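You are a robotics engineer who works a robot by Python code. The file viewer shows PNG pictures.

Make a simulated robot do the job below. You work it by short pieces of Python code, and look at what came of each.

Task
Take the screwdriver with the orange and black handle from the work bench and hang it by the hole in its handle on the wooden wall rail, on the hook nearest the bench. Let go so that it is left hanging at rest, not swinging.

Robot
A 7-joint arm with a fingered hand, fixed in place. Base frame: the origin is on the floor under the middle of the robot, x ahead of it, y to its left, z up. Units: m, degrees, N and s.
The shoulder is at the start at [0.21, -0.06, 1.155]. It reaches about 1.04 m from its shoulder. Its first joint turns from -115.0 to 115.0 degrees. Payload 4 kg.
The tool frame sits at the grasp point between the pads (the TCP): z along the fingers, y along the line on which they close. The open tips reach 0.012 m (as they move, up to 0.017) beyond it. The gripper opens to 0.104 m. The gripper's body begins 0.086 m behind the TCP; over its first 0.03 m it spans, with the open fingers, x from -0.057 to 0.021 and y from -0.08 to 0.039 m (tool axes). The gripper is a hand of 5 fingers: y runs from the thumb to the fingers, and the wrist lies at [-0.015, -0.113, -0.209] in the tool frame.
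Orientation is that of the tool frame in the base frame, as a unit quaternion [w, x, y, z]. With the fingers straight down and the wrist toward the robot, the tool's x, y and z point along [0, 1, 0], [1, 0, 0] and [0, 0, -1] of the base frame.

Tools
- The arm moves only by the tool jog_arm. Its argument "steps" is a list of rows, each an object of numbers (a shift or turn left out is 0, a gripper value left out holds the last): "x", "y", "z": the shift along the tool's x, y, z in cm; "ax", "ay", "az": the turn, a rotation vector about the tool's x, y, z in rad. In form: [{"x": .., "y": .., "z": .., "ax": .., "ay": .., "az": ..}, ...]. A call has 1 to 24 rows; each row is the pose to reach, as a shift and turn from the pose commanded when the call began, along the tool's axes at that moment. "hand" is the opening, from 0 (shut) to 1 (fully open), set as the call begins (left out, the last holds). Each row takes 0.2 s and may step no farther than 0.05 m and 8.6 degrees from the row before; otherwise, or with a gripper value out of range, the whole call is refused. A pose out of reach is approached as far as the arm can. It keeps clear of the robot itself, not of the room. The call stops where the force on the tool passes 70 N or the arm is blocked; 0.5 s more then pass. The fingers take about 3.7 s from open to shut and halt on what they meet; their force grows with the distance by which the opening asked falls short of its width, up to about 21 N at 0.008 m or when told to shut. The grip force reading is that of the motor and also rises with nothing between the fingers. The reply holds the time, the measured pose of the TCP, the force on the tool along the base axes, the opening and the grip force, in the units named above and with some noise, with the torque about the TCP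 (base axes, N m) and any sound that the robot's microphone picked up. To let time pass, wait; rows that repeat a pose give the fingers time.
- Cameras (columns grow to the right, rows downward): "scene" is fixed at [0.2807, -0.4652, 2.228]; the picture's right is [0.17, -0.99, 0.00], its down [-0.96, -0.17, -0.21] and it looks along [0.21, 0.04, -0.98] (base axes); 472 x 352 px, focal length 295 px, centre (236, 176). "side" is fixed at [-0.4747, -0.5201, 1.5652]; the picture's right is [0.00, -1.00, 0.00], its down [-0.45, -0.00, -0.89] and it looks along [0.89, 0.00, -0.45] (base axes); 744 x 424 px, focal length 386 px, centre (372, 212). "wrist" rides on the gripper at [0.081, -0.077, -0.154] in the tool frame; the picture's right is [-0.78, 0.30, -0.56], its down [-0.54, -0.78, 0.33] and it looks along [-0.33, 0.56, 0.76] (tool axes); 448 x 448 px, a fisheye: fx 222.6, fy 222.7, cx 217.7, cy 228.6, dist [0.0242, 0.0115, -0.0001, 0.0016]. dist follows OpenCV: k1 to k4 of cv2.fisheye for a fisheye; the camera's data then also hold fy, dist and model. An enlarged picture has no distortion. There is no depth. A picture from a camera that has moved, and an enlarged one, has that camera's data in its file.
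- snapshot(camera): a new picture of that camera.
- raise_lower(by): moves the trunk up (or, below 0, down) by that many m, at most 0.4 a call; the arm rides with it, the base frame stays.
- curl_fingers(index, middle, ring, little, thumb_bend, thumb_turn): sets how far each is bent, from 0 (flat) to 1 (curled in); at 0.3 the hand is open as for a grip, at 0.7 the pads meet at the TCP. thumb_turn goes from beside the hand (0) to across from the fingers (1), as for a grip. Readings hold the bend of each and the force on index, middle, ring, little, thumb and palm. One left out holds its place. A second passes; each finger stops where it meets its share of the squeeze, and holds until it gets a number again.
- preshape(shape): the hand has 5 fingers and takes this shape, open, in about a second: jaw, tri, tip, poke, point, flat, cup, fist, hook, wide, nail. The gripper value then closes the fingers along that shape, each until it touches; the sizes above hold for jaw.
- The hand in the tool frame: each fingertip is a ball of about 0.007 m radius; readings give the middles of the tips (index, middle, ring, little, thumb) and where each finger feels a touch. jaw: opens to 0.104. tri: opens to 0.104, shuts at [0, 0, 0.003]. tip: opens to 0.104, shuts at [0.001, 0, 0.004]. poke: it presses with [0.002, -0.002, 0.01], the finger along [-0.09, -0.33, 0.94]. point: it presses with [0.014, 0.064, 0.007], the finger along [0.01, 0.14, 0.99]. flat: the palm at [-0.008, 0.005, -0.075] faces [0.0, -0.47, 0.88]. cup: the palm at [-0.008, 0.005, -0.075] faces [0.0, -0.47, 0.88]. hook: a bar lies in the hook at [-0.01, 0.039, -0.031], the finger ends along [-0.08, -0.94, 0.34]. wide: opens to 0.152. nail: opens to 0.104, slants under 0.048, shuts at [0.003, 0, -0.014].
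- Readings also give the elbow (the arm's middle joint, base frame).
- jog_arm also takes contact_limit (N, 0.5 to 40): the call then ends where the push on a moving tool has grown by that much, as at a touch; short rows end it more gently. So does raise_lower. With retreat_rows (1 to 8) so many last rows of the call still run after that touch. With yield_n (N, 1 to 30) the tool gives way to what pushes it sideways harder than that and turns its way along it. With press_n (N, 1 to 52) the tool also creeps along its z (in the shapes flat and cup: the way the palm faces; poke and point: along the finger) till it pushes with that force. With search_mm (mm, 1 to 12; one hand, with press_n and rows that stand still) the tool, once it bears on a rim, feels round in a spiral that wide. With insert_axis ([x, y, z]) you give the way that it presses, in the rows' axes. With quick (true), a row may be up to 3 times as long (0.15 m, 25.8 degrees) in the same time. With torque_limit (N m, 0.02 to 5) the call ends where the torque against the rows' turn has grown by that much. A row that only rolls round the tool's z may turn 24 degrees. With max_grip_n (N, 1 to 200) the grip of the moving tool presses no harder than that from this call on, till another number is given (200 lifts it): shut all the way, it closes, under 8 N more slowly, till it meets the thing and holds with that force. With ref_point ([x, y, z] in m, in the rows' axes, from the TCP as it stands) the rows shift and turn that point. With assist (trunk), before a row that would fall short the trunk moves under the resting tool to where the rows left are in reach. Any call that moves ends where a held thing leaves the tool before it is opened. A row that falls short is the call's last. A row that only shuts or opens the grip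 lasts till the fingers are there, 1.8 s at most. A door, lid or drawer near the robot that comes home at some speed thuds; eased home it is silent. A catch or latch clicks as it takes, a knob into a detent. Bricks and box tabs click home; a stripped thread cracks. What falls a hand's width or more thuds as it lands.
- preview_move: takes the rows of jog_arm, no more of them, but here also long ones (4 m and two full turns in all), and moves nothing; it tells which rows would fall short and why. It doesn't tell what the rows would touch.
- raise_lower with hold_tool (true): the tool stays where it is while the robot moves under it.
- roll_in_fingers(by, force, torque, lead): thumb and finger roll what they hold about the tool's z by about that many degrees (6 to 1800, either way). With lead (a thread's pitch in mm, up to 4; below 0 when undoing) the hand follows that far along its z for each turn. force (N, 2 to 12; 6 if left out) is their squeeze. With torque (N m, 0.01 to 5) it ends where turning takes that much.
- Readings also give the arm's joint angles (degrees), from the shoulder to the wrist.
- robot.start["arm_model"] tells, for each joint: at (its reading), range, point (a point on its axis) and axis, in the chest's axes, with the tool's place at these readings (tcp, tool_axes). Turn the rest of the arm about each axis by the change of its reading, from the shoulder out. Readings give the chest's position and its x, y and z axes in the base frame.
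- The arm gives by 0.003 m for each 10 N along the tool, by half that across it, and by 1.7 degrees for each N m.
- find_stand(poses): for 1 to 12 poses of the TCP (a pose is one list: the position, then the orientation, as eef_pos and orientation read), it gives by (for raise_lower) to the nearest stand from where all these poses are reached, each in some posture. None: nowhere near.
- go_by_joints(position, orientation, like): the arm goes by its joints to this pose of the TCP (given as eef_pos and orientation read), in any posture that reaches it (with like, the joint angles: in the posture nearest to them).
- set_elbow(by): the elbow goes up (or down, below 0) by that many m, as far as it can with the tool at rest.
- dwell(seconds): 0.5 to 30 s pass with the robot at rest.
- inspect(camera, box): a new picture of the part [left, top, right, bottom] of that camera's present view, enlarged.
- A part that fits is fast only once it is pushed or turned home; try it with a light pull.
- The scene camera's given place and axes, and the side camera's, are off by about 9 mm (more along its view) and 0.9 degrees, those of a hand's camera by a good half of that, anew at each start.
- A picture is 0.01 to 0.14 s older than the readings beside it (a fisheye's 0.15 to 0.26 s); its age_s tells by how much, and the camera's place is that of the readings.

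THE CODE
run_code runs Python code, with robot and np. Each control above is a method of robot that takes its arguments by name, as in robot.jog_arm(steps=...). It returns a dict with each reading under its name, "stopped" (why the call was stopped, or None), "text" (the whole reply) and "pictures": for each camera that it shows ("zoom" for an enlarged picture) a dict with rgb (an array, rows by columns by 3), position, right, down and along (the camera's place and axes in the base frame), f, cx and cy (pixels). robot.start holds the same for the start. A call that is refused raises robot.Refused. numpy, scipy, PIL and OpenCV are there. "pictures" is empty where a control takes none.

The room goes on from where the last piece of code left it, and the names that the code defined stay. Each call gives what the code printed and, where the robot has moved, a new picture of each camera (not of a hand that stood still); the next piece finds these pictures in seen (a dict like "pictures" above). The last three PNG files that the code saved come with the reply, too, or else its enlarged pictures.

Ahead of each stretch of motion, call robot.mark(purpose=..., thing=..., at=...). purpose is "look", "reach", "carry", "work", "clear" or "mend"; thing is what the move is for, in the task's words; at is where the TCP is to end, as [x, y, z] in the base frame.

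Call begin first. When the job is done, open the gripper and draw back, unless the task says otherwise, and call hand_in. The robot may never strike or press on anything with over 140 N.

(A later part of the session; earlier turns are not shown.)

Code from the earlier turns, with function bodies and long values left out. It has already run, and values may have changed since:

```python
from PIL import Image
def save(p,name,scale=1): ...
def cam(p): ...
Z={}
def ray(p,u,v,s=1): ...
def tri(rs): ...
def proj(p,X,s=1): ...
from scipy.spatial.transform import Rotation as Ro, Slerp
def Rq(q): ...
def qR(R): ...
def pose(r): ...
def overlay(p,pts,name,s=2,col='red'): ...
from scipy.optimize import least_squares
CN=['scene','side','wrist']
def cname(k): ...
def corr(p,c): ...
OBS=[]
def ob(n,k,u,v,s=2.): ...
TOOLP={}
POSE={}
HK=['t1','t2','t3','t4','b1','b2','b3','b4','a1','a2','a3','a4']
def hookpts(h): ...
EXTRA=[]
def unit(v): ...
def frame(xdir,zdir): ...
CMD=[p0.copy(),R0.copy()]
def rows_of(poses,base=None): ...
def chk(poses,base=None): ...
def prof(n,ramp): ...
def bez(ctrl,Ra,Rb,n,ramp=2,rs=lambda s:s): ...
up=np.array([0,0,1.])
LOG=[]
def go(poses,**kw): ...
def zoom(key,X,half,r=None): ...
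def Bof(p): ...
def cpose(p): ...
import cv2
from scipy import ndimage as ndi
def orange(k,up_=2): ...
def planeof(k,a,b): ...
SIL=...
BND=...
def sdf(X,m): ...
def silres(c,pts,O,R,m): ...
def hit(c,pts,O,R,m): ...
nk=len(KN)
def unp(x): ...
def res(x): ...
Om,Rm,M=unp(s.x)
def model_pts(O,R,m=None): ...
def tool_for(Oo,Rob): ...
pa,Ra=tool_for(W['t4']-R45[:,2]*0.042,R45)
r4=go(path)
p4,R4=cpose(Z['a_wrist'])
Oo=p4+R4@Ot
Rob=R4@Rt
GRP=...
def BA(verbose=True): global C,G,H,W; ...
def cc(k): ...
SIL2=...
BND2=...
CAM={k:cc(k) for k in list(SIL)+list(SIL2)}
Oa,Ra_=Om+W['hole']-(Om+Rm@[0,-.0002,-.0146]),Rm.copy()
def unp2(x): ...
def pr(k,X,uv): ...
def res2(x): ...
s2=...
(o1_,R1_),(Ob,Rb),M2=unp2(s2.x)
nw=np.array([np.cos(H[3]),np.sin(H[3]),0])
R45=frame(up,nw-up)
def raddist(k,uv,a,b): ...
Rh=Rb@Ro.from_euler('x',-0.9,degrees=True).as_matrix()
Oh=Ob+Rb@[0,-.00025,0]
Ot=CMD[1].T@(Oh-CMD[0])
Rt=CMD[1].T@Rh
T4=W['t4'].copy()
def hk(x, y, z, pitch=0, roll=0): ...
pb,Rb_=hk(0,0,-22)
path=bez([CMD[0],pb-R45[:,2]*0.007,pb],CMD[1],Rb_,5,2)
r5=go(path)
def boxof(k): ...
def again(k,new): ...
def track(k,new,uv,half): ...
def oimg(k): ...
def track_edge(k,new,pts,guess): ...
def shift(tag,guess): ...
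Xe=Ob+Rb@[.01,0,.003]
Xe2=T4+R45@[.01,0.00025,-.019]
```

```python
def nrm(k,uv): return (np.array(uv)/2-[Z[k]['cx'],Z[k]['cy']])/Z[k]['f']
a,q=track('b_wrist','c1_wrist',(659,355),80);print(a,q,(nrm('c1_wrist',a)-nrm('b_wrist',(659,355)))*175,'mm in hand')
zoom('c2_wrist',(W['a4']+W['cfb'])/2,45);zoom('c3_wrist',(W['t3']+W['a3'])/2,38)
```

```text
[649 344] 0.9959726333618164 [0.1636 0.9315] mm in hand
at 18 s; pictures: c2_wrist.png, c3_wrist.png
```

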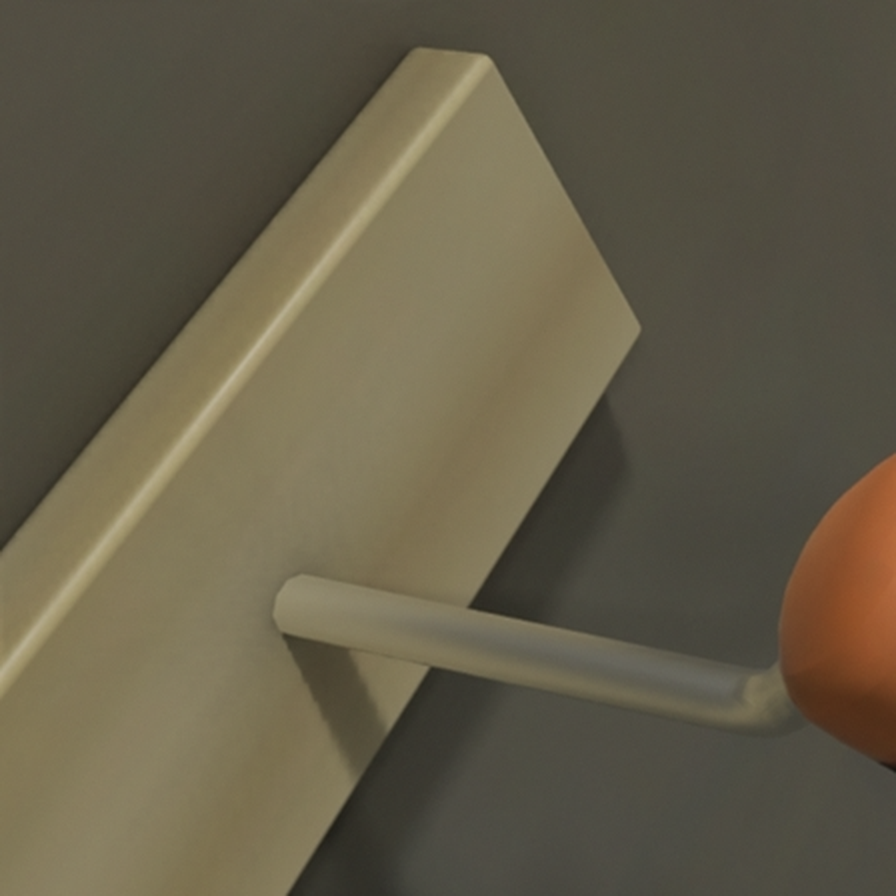

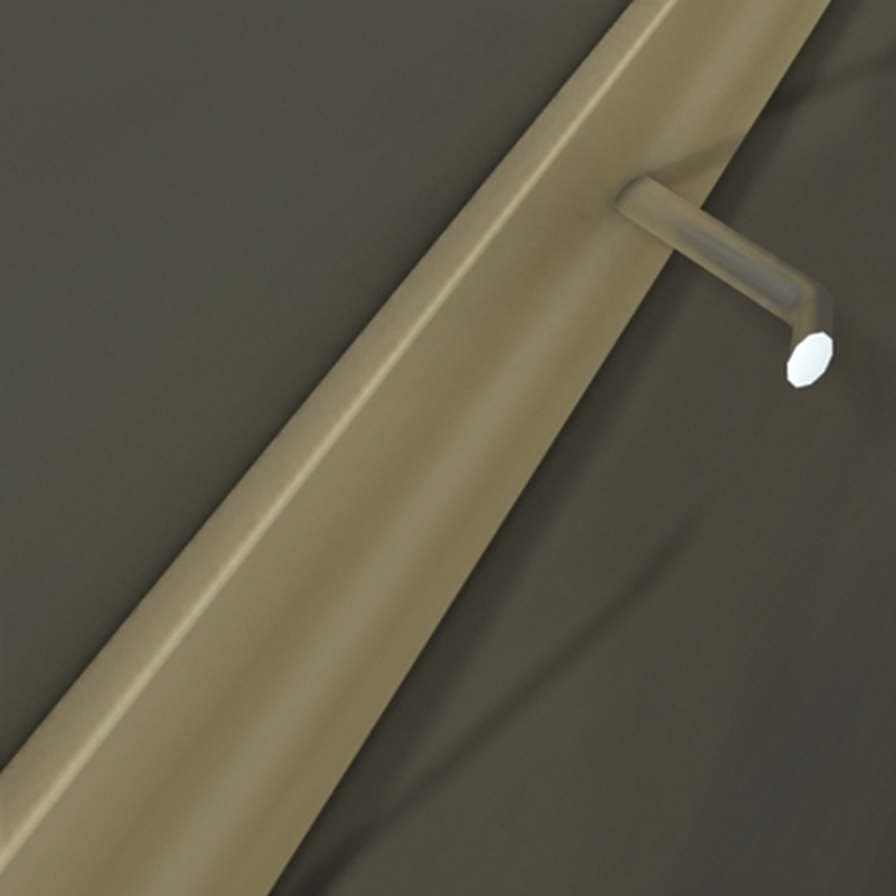

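```python
Ot=Ot+CMD[1].T@R45@np.array([-0.6,-1.25,0.3])/1000
path=[hk(0,0,z) for z in np.arange(-20,7,2.)]
robot.mark(purpose='carry',thing='screwdriver with the orange and black handle',at=[float(x) for x in path[-1][0]])
r6=go(path,contact_limit=4)
def state(r):
    p,R=pose(r);o=p+R@Ot
    print('hole(read) in hook frame',R45.T@(o-T4)*1000,'rot',np.degrees(Ro.from_matrix(R45.T@R@Rt).as_rotvec()),'F',R45.T@np.array(r.get('mean force',r['contact_force'])),'T',R45.T@np.array(r['ft_torque']))
state(r5);state(r6)
again('b_scene','d_scene');again('b_side','d_side');zoom('d_wrist',pose(r6)[0]+pose(r6)[1]@(Ot+[0,0,.012]),34)
```

```text
clock: 20.7
eef_pos: [0.5092, -0.5468, 1.3011]
orientation: [0.158, 0.857, -0.346, 0.347]
contact_force: [1.1, 1.0, -3.0]
ft_torque: [-0.05, 0.0, 0.03]
width: 0.0222
grasp_force: 21.1
shape: jaw
bend: [0.61, 0.6, 0.63, 0.65, 0.59, 1.0]
finger forces: [10.5, 6.0, 3.5, 0.0, 21.1, 0.0]
fingertips: [[0.004, 0.0186, 0.0039], [-0.0107, 0.0186, 0.0045], [-0.0271, 0.0176, -0.0006], [-0.0419, 0.0164, -0.0118], [-0.0009, -0.022, 0.0033]]
touch: [[0.0051, 0.0147, 0.0036], [-0.01, 0.0153, 0.0042], [-0.0261, 0.0125, 0.0018], -, [-0.001, -0.0173, 0.0027]]
joint angles: [63.1, 0.8, 15.8, 117.1, -70.8, 38.9, 151.9]
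elbow: [0.2404, -0.0949, 1.5774]
joints allow a turn about the tool's z of: [150.0, -30.0]
trunk travel left (down, up): [-0.69, 0.22]
chest position: [0.2114, -0.0015, 1.1542]
chest axes: [[1.0, 0.0, -0.0007], [0.0, 1.0, 0.0006], [0.0007, -0.0006, 1.0]]
stopped in row 12: the force on the tool changed by as much as was asked; the commanded pose now lies on the row's line, as far along as the tool got
hole(read) in hook frame [ -1.9789  -2.1715 -20.5537] rot [-0.2151 -0.232  -0.3309] F [-0.82   -0.8487  1.0185] T [ 0.0113  0.0566 -0.0312]
hole(read) in hook frame [-2.2233 -1.1326 -0.3654] rot [-0.2571 -0.3295 -0.3476] F [-2.0727 -1.485   2.17  ] T [-0.0038  0.0354 -0.0462]
at 21 s; pictures: scene, wrist, side, d_scene.png, d_side.png, d_wrist.png
```

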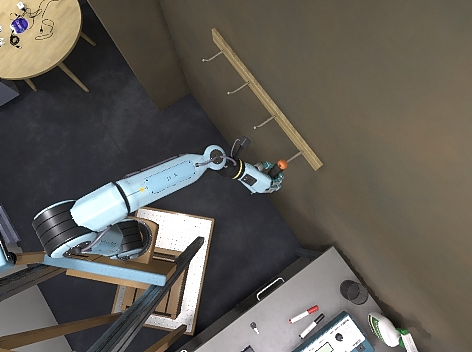

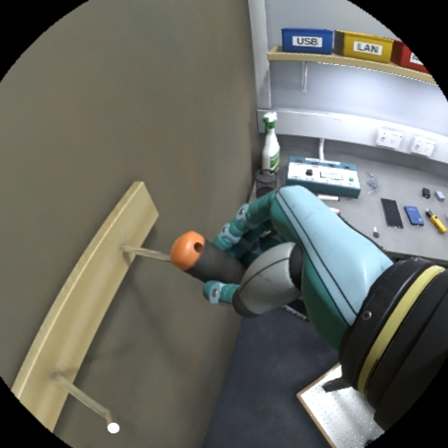

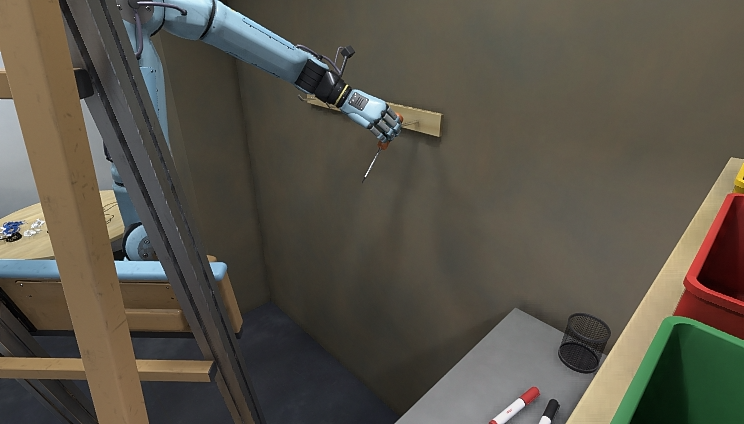

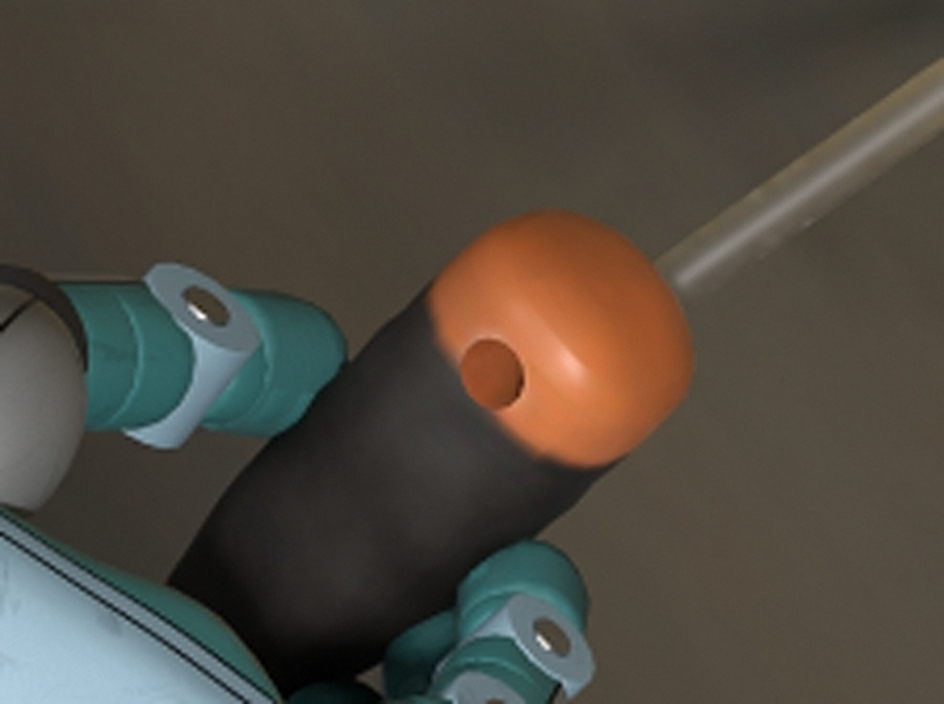

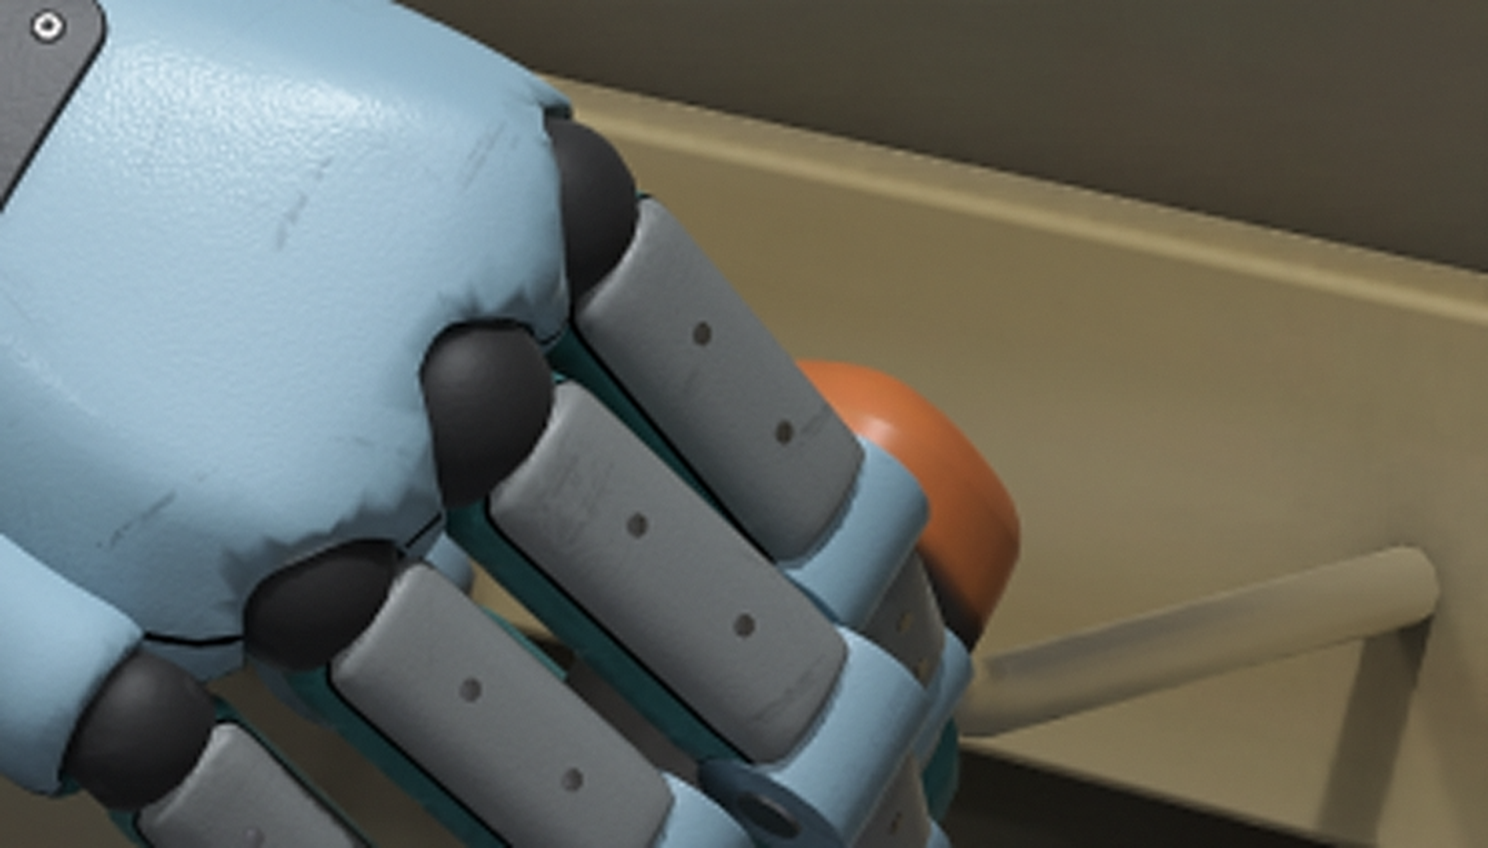

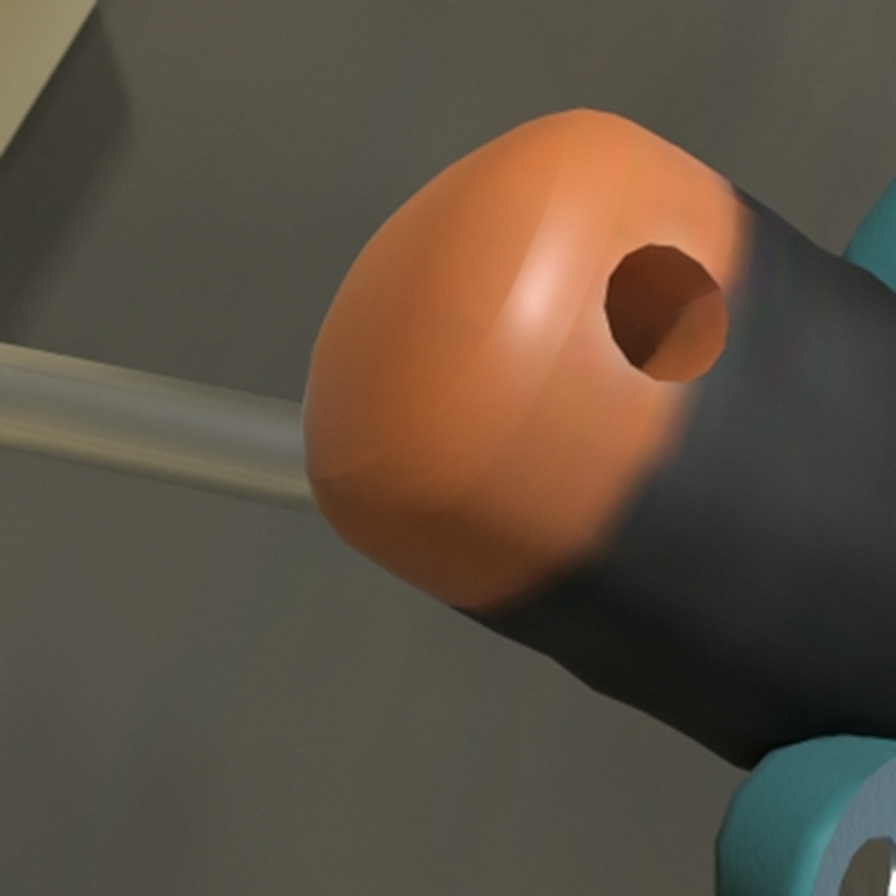

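```python
shift('d',(180,234))
a,q=track('b_wrist','d_wrist',(659,355),80);print(a,q,(nrm('d_wrist',a)-nrm('b_wrist',(659,355)))*175,'mm in hand')
for k in ['c1_wrist','d_wrist']:
    p,R=cpose(Z[k]);print(R45.T@(p+R@Ot-T4)*1000)
Z['d2_side']=robot.inspect(camera='side',box=boxof('a_side'))['pictures']['zoom']
overlay(cc('d2_side'),[T4+R45@[s_,0,-.0025] for s_ in [-.1904,-.15,-.09]],'d2_side.png')
```

```text
[492 373] 0.9862855672836304 [179.9288 232.6658] [0.2, 0.2] near mouth in hook frame [ -0.6285  -0.6876 -18.4257]
[667 313] 0.9834541082382202 [1.2706 1.5367] mm in hand
[ -0.1177  -1.975  -20.2833]
[ 0.0536 -1.3394 -0.4729]
at 21 s; pictures: d2_side.png
```

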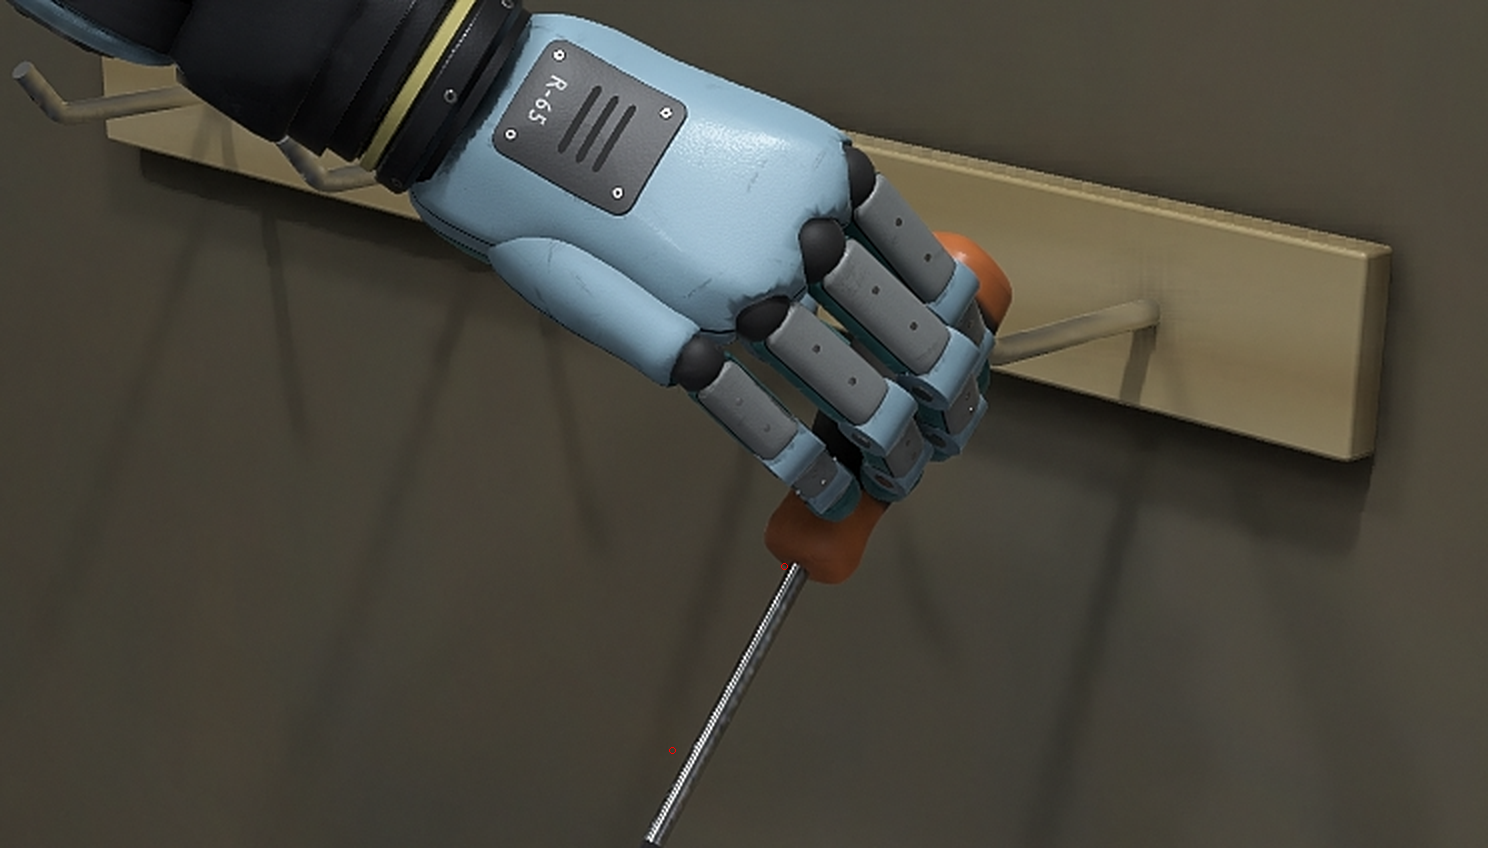

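```python
r7=robot.dwell(seconds=0.8);LOG.append(r7);print(r7['text']);state(r7)
again('b_scene','e_scene');again('b_side','e_side');shift('e',(180,234))
Xt=T4+R45@[-.19,0,.008]
zoom('e3_wrist',(W['t3']+W['b3'])/2,18)
zoom('e2_wrist',(W['a4']+W['cfb'])/2,45);zoom('e_wrist',T4+R45@[0,0,.012],34);zoom('e2_side',Xt+R45[:,0]*.045,28);zoom('e2_scene',Xt,12)
```

```text
clock: 21.5
eef_pos: [0.5092, -0.5468, 1.3013]
orientation: [0.158, 0.858, -0.346, 0.347]
contact_force: [0.1, 2.8, -3.4]
mean force: [0.11, 1.89, -2.77]
ft_torque: [0.02, 0.05, 0.05]
width: 0.0222
grasp_force: 21.1
shape: jaw
bend: [0.61, 0.6, 0.63, 0.65, 0.59, 1.0]
finger forces: [10.4, 6.0, 3.7, 0.0, 21.1, 0.0]
fingertips: [[0.004, 0.0186, 0.0039], [-0.0107, 0.0186, 0.0045], [-0.0271, 0.0176, -0.0006], [-0.0419, 0.0164, -0.0118], [-0.0009, -0.022, 0.0033]]
touch: [[0.0053, 0.0154, 0.0042], [-0.0098, 0.0151, 0.0039], [-0.0253, 0.0133, 0.0019], -, [-0.0013, -0.0162, 0.0032]]
joint angles: [63.1, 0.8, 15.8, 117.1, -70.8, 39.0, 151.8]
elbow: [0.2404, -0.0949, 1.5774]
trunk travel left (down, up): [-0.69, 0.22]
chest position: [0.2114, -0.0015, 1.1542]
chest axes: [[1.0, 0.0, -0.0007], [0.0, 1.0, 0.0006], [0.0007, -0.0006, 1.0]]
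hole(read) in hook frame [-2.0889 -1.156  -0.4854] rot [-0.2399 -0.3703 -0.3866] F [-2.85   -1.4126  1.0674] T [ 0.0203 -0.0495 -0.0504]
[493 372] 0.9858744740486145 [180.259  231.8891] [0.2, 0.2] near mouth in hook frame [ -0.4951  -0.7351 -18.3577]
at 22 s; pictures: scene, wrist, side, e_wrist.png, e2_side.png, e2_scene.png
```

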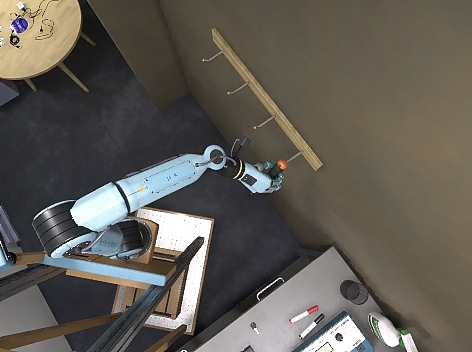

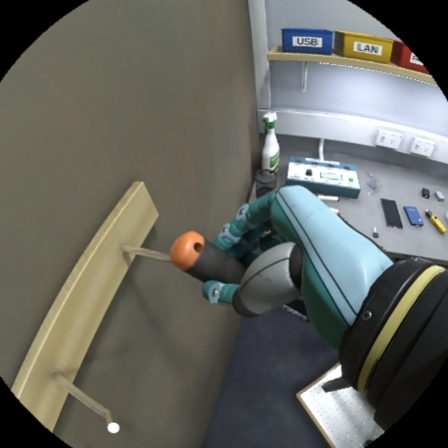

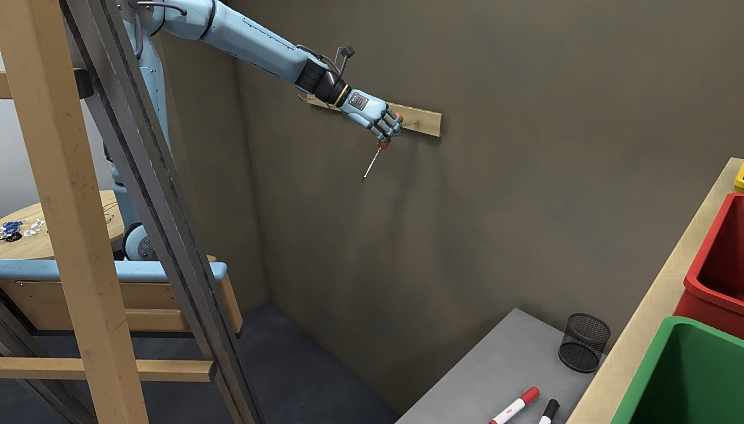

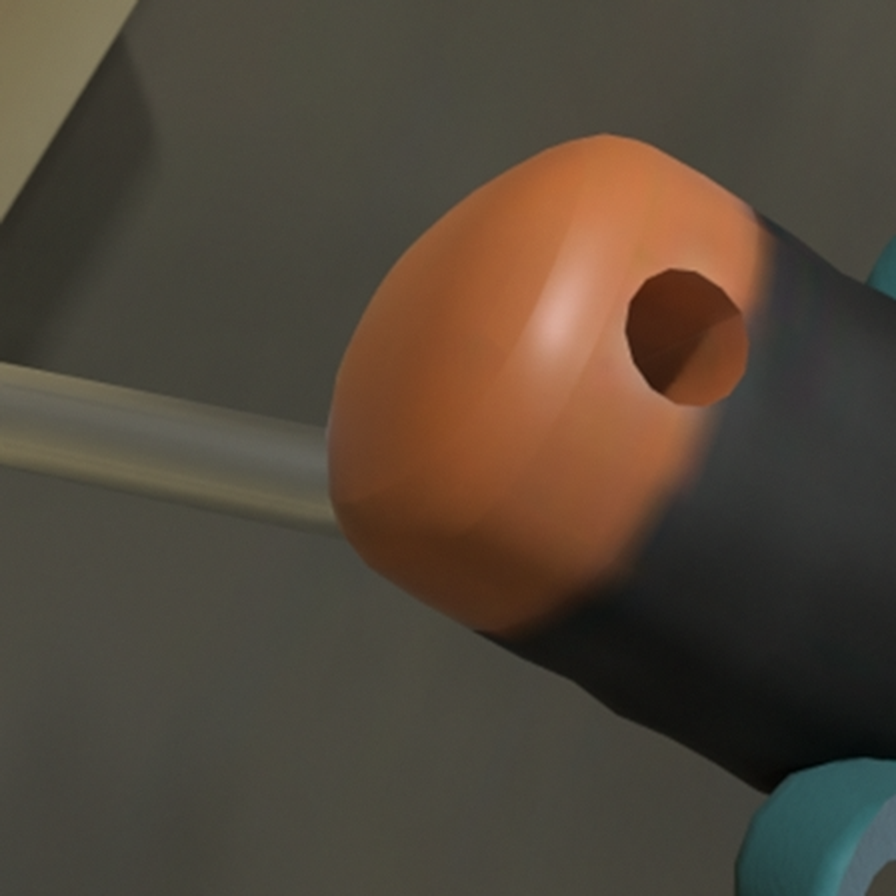

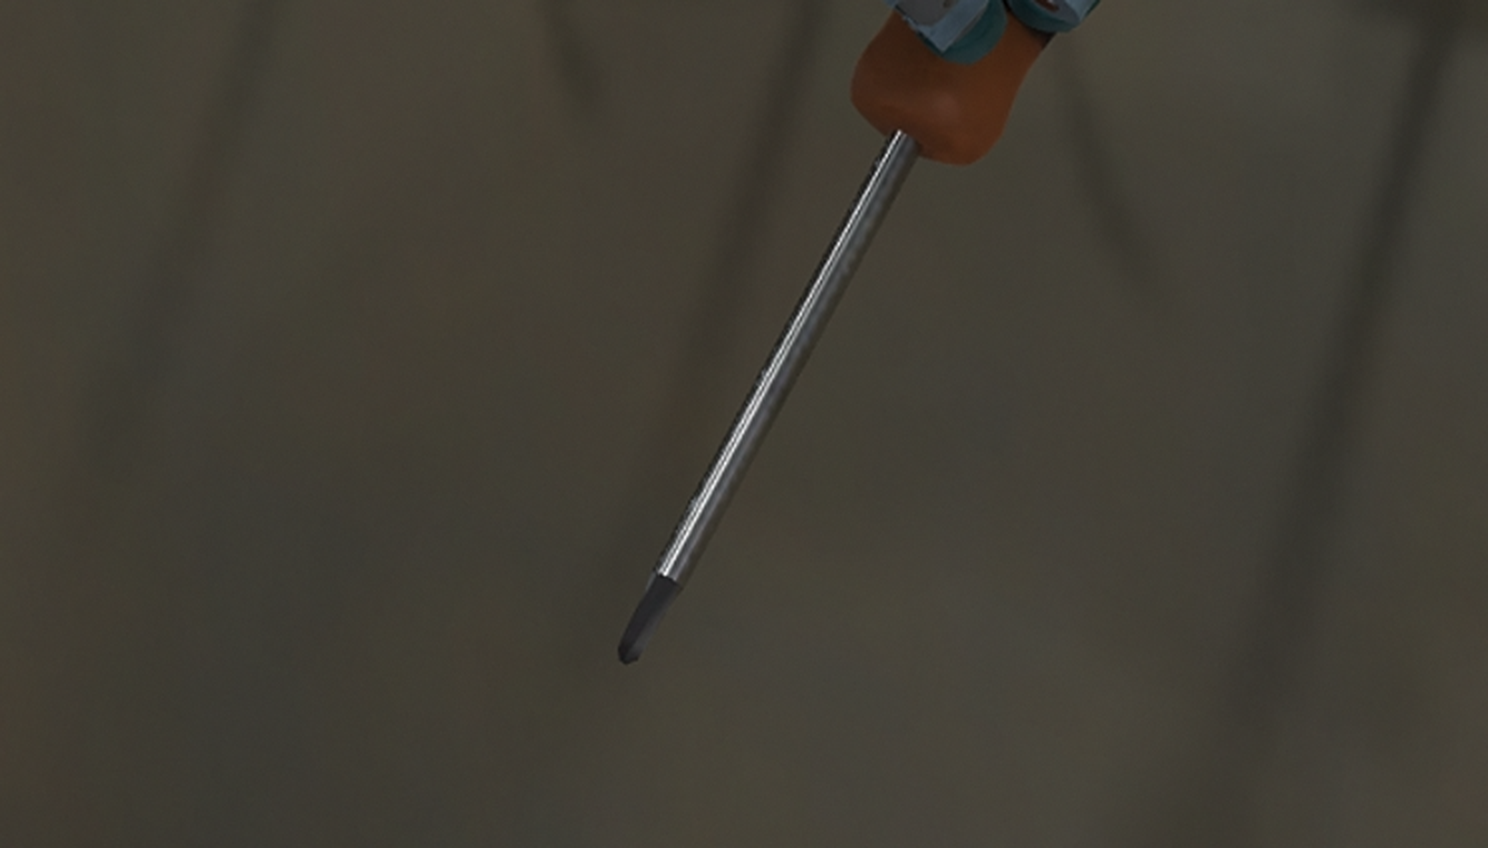

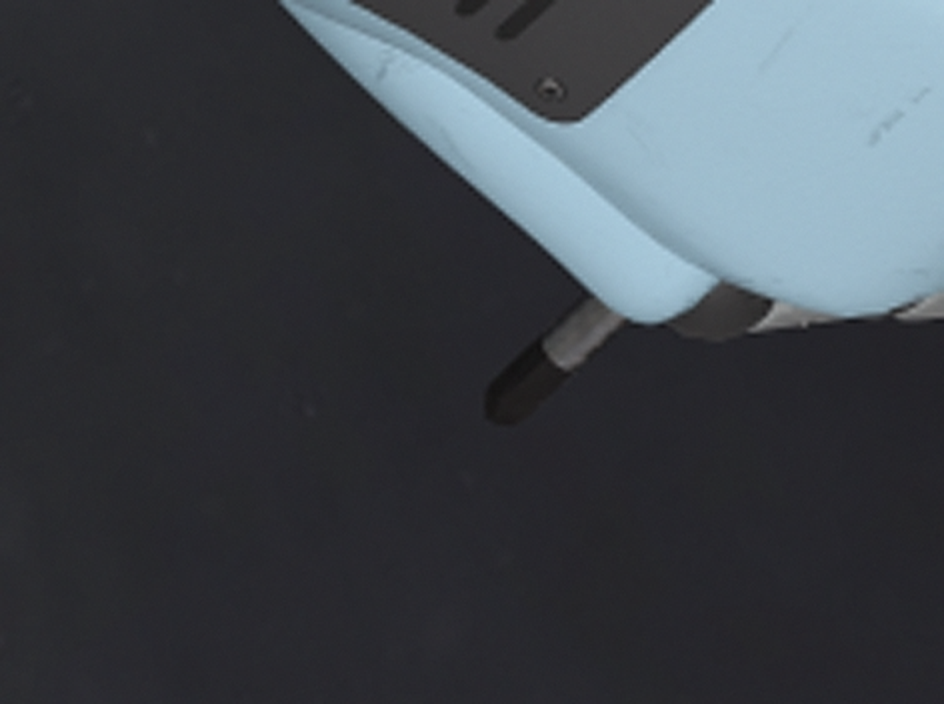

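```python
Xt,e=tri([ray(cc('e2_side'),626,663,2),ray(cc('e2_scene'),497,415,2)]);d=R45.T@(Xt-T4)*1000;print(d,e)
print('pitch',np.degrees(np.arctan2(d[2]+3.6,-d[0])),'yaw',np.degrees(np.arctan2(-(d[1]+.7),-d[0])))
# roll change: hole mouth against outline, in wrist and scene pictures
def inhand(k,pts,hole,x0=np.zeros(6)):
    c=corr(Z[k],C['wrist']);p,R=cpose(Z[k]);o0=p+R@np.array([.0317,.0002,.0066])
    def f(x):
        o=o0+R@x[:3];Rr=R@Ro.from_rotvec(x[3:]).as_matrix();oo,dd=ray(c,*hole,2)
        return np.r_[silres(c,pts,o,Rr,M2)/.0003,np.cross(o+Rr@M2['h']-oo,dd)/.0001]
    s=least_squares(f,x0,x_scale=[.001]*3+[.02]*3);return s.x[:3]*1000,np.degrees(s.x[3:])
print(inhand('b_wrist',SIL2['b_wrist'],(659,355)))
E=[(890,293),(865,280),(812,250),(755,208),(702,174),(650,144),(606,134),(560,147),(500,180),(440,224),(390,278),(350,347),(331,415),(329,457),(340,520),(370,565),(422,599),(477,631),(532,661),(574,680),(619,714),(672,740),(722,768),(765,793)]
print(inhand('e_wrist',E,(687,337.5)))
print(track_edge('b_scene','e_scene',SIL2['b_scene'][8:12],(143,-42)))
print(np.degrees(Ro.from_matrix(R45.T@cpose(Z['e_wrist'])[1]).as_rotvec()))
```

```text
[-190.4999    6.8926    3.3872] [0.2, 0.2]
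pitch 2.1005581104145086 yaw -2.2823697168786454
(array([ 0.2449,  0.045 , -1.1573]), array([1.0509, 0.6372, 1.3616]))
(array([-0.3495, -1.6879, -2.6982]), array([ 1.175 ,  1.8965, -0.0607]))
[146.9583 -41.2707]
[-0.8748 -0.2411 -1.3613]
at 22 s; pictures: none, as the robot has not moved
```

```python
CMD[:]=hk(0,0,-2)
# where the hole now is against the felt axis of the tip
Rnow=R45@Ro.from_euler('Y',2.3,degrees=True).as_matrix()
Onow=T4+R45@np.array([1.2,1.3,11.4])/1000-Rnow[:,2]*0.015
Ot=CMD[1].T@(Onow-CMD[0]);Rt=CMD[1].T@Rnow
path=[hk(0.3,0.65,-3.6,1.15),hk(0,0,-3.3,0)]+[hk(0,0,z) for z in np.arange(-2.4,7.3,1.2)]
robot.mark(purpose='carry',thing='screwdriver with the orange and black handle',at=[float(x) for x in path[-1][0]])
r8=go(path,contact_limit=5);state(r8)
again('b_scene','f1_scene');again('b_side','f1_side');zoom('f1_wrist',T4+R45@[0,0,.018],34)
```

```text
clock: 24.2
eef_pos: [0.5121, -0.5496, 1.2989]
orientation: [0.149, 0.863, -0.35, 0.332]
contact_force: [-0.5, 2.3, -1.8]
ft_torque: [-0.01, 0.0, 0.04]
width: 0.0222
grasp_force: 20.9
shape: jaw
bend: [0.61, 0.61, 0.63, 0.65, 0.59, 1.0]
finger forces: [11.2, 5.8, 2.2, 0.0, 20.4, 0.1]
fingertips: [[0.004, 0.0186, 0.0039], [-0.0107, 0.0186, 0.0045], [-0.0271, 0.0168, 0.0008], [-0.0419, 0.0164, -0.0118], [0.0007, -0.0223, 0.0027]]
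touch: [[0.005, 0.0148, 0.0033], [-0.0098, 0.0142, 0.0044], [-0.0259, 0.0126, 0.0021], -, [0.0008, -0.0172, 0.0033]]
joint angles: [62.8, 1.7, 15.8, 115.7, -67.6, 40.2, 148.1]
elbow: [0.2432, -0.0996, 1.5757]
joints allow a turn about the tool's z of: [150.0, -40.0]
trunk travel left (down, up): [-0.69, 0.22]
chest position: [0.2113, -0.0014, 1.1543]
chest axes: [[1.0, 0.0, -0.0006], [0.0, 1.0, 0.0005], [0.0006, -0.0005, 1.0]]
stopped in row 11: the force on the tool changed by as much as was asked; the commanded pose now lies on the row's line, as far along as the tool got
hole(read) in hook frame [-0.5423  0.2147  3.6296] rot [-0.0667 -0.1725 -0.0756] F [-2.674  -1.2702 -0.1284] T [ 0.0233  0.0071 -0.0333]
at 24 s; pictures: scene, wrist, side, f1_scene.png, f1_side.png, f1_wrist.png
```

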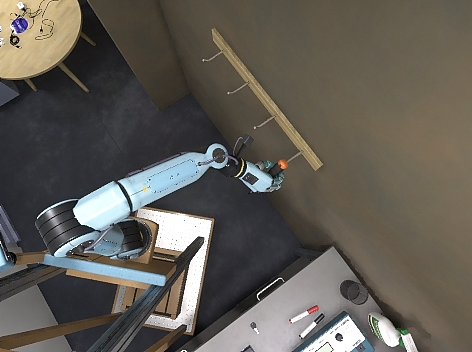

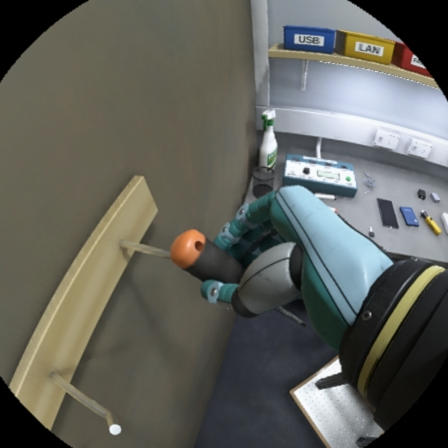

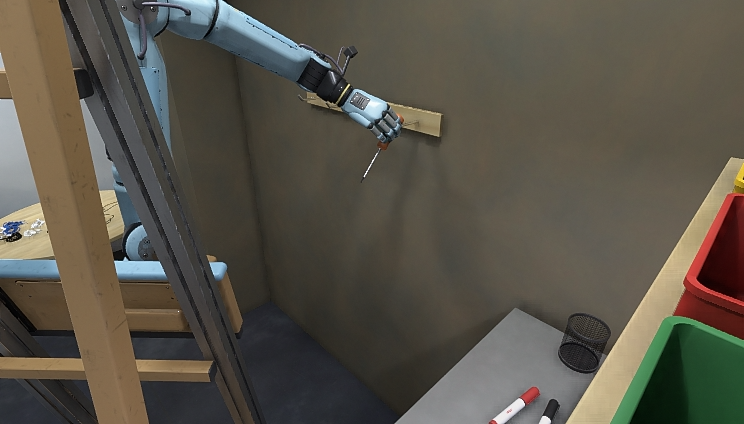

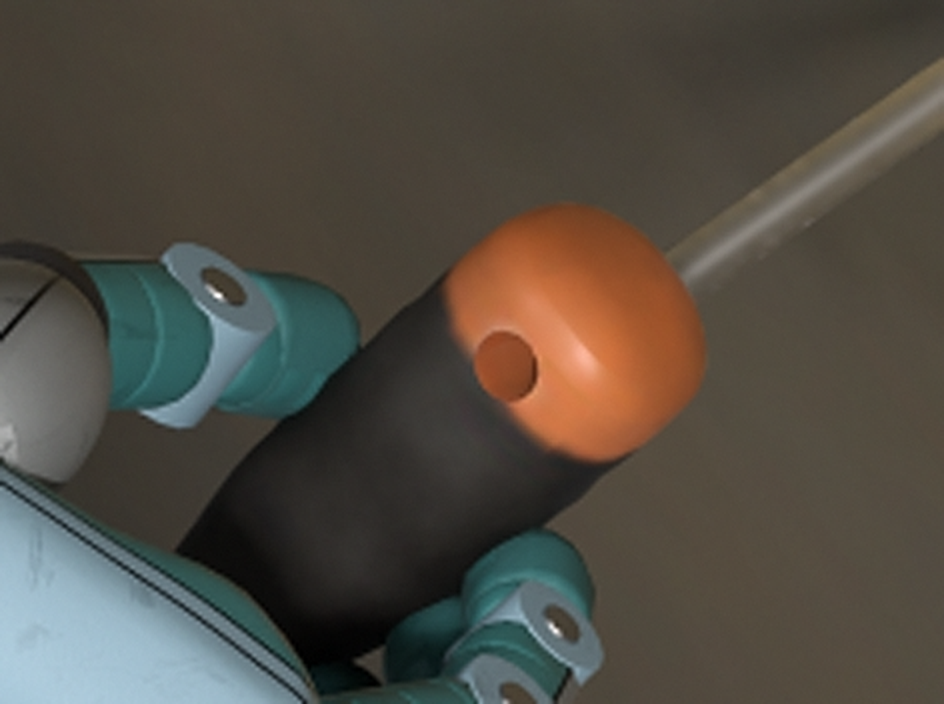

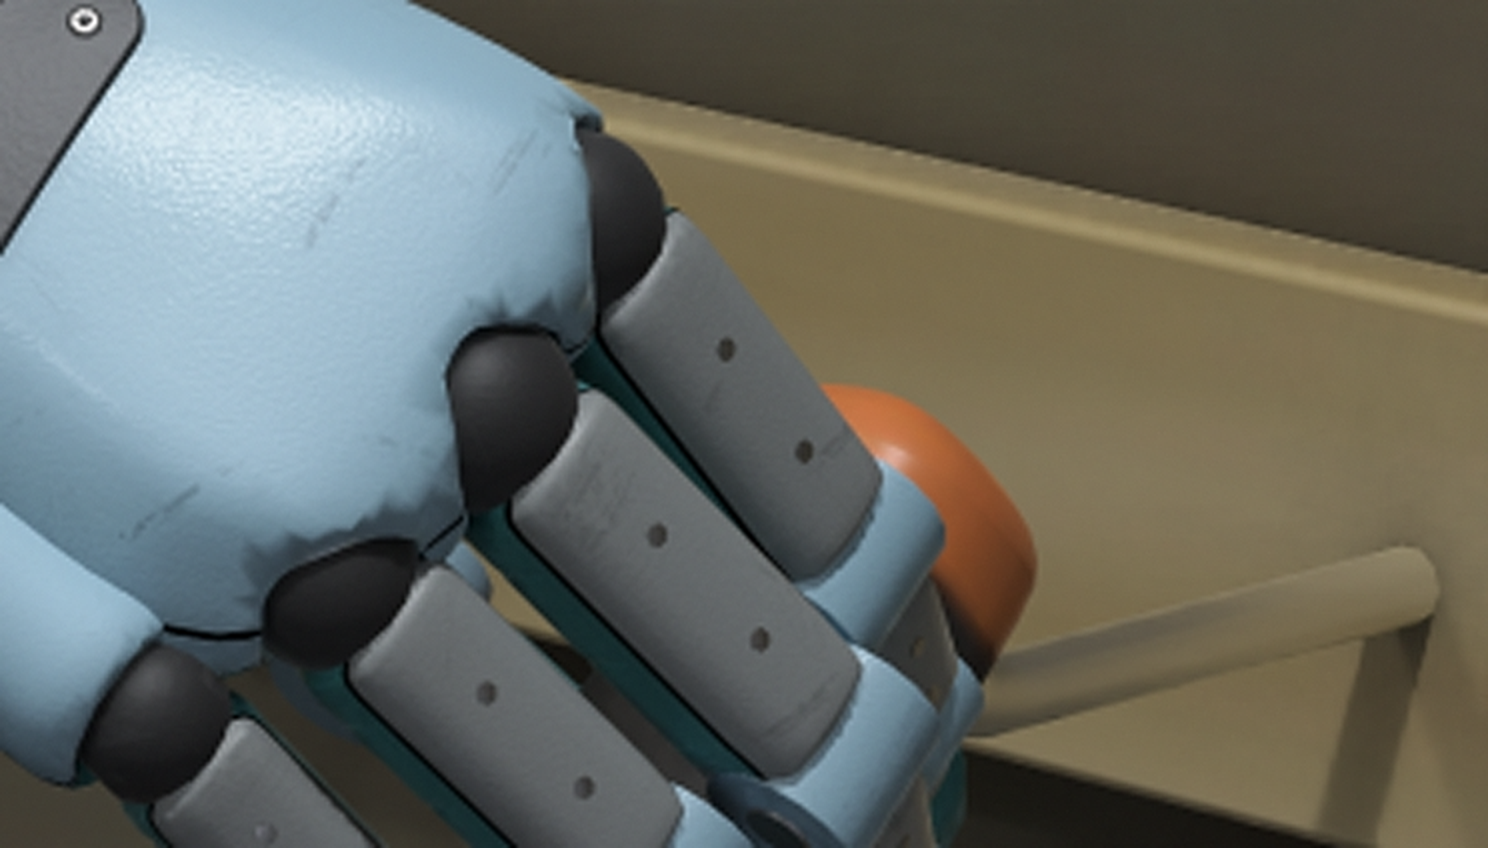

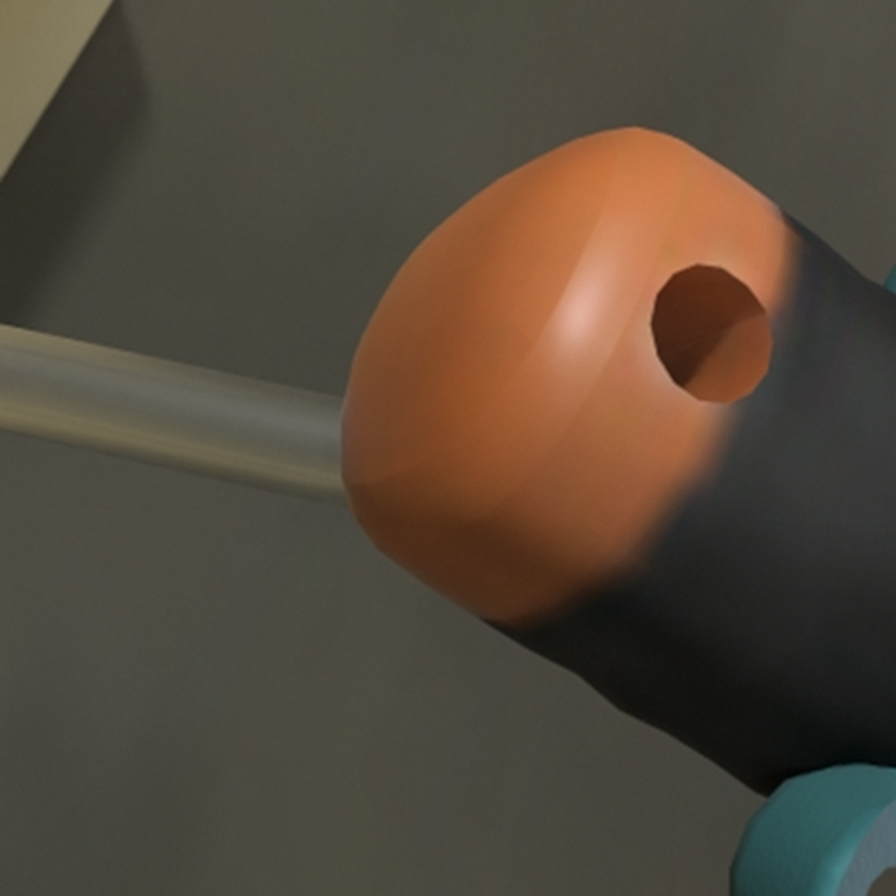

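```python
shift('f1',(196,256))
again('e2_side','f2_side');again('e2_scene','f2_scene')
def tipof(tag,zc):
    a,q1=track('e2_side',tag+'_side',(640,630),70);b,q2=track('e2_scene',tag+'_scene',(530,385),55)
    Xt,e=tri([ray(cc(tag+'_side'),*(a+[-14,33]),2),ray(cc(tag+'_scene'),*(b+[-33,30]),2)]);d=R45.T@(Xt-T4)*1000;print(d,e,q1,q2)
    print('pitch',np.degrees(np.arctan2(d[2]-zc,-d[0])),'yaw',np.degrees(np.arctan2(-(d[1]+.9),-d[0])))
tipof('f2',-0.3)
F1=[(865,278),(840,255),(783,208),(730,172),(680,140),(635,127),(585,139),(520,170),(460,209),(405,266),(362,338),(343,415),(342,460),(352,510),(380,550),(432,588),(485,620),(540,654),(580,676),(620,710),(672,737),(722,768),(765,795)]
print(inhand('f1_wrist',F1,(712,334)))
print(np.degrees(Ro.from_matrix(R45.T@cpose(Z['f1_wrist'])[1]).as_rotvec()))
zoom('f3_wrist',T4+R45@[0,-.001,-.015],10)
im=Image.open('f3_wrist.png').point(lambda v:int(255*(v/255)**.6));im.save('f3_wrist.png')
```

```text
[506 365] 0.980861485004425 [195.4699 257.8445] [0.3, 0.3] near mouth in hook frame [ -0.78    -0.9129 -14.4505]
[-191.0218    0.2231    7.6648] [0.2, 0.2] 0.9471460580825806 0.9794712066650391
pitch 2.3876004042755334 yaw -0.33685671383644467
(array([ 0.2565, -0.4683, -3.3657]), array([1.2776, 5.0824, 1.3312]))
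[-0.6128 -2.234  -0.9794]
at 24 s; pictures: f2_side.png, f2_scene.png, f3_wrist.png
```

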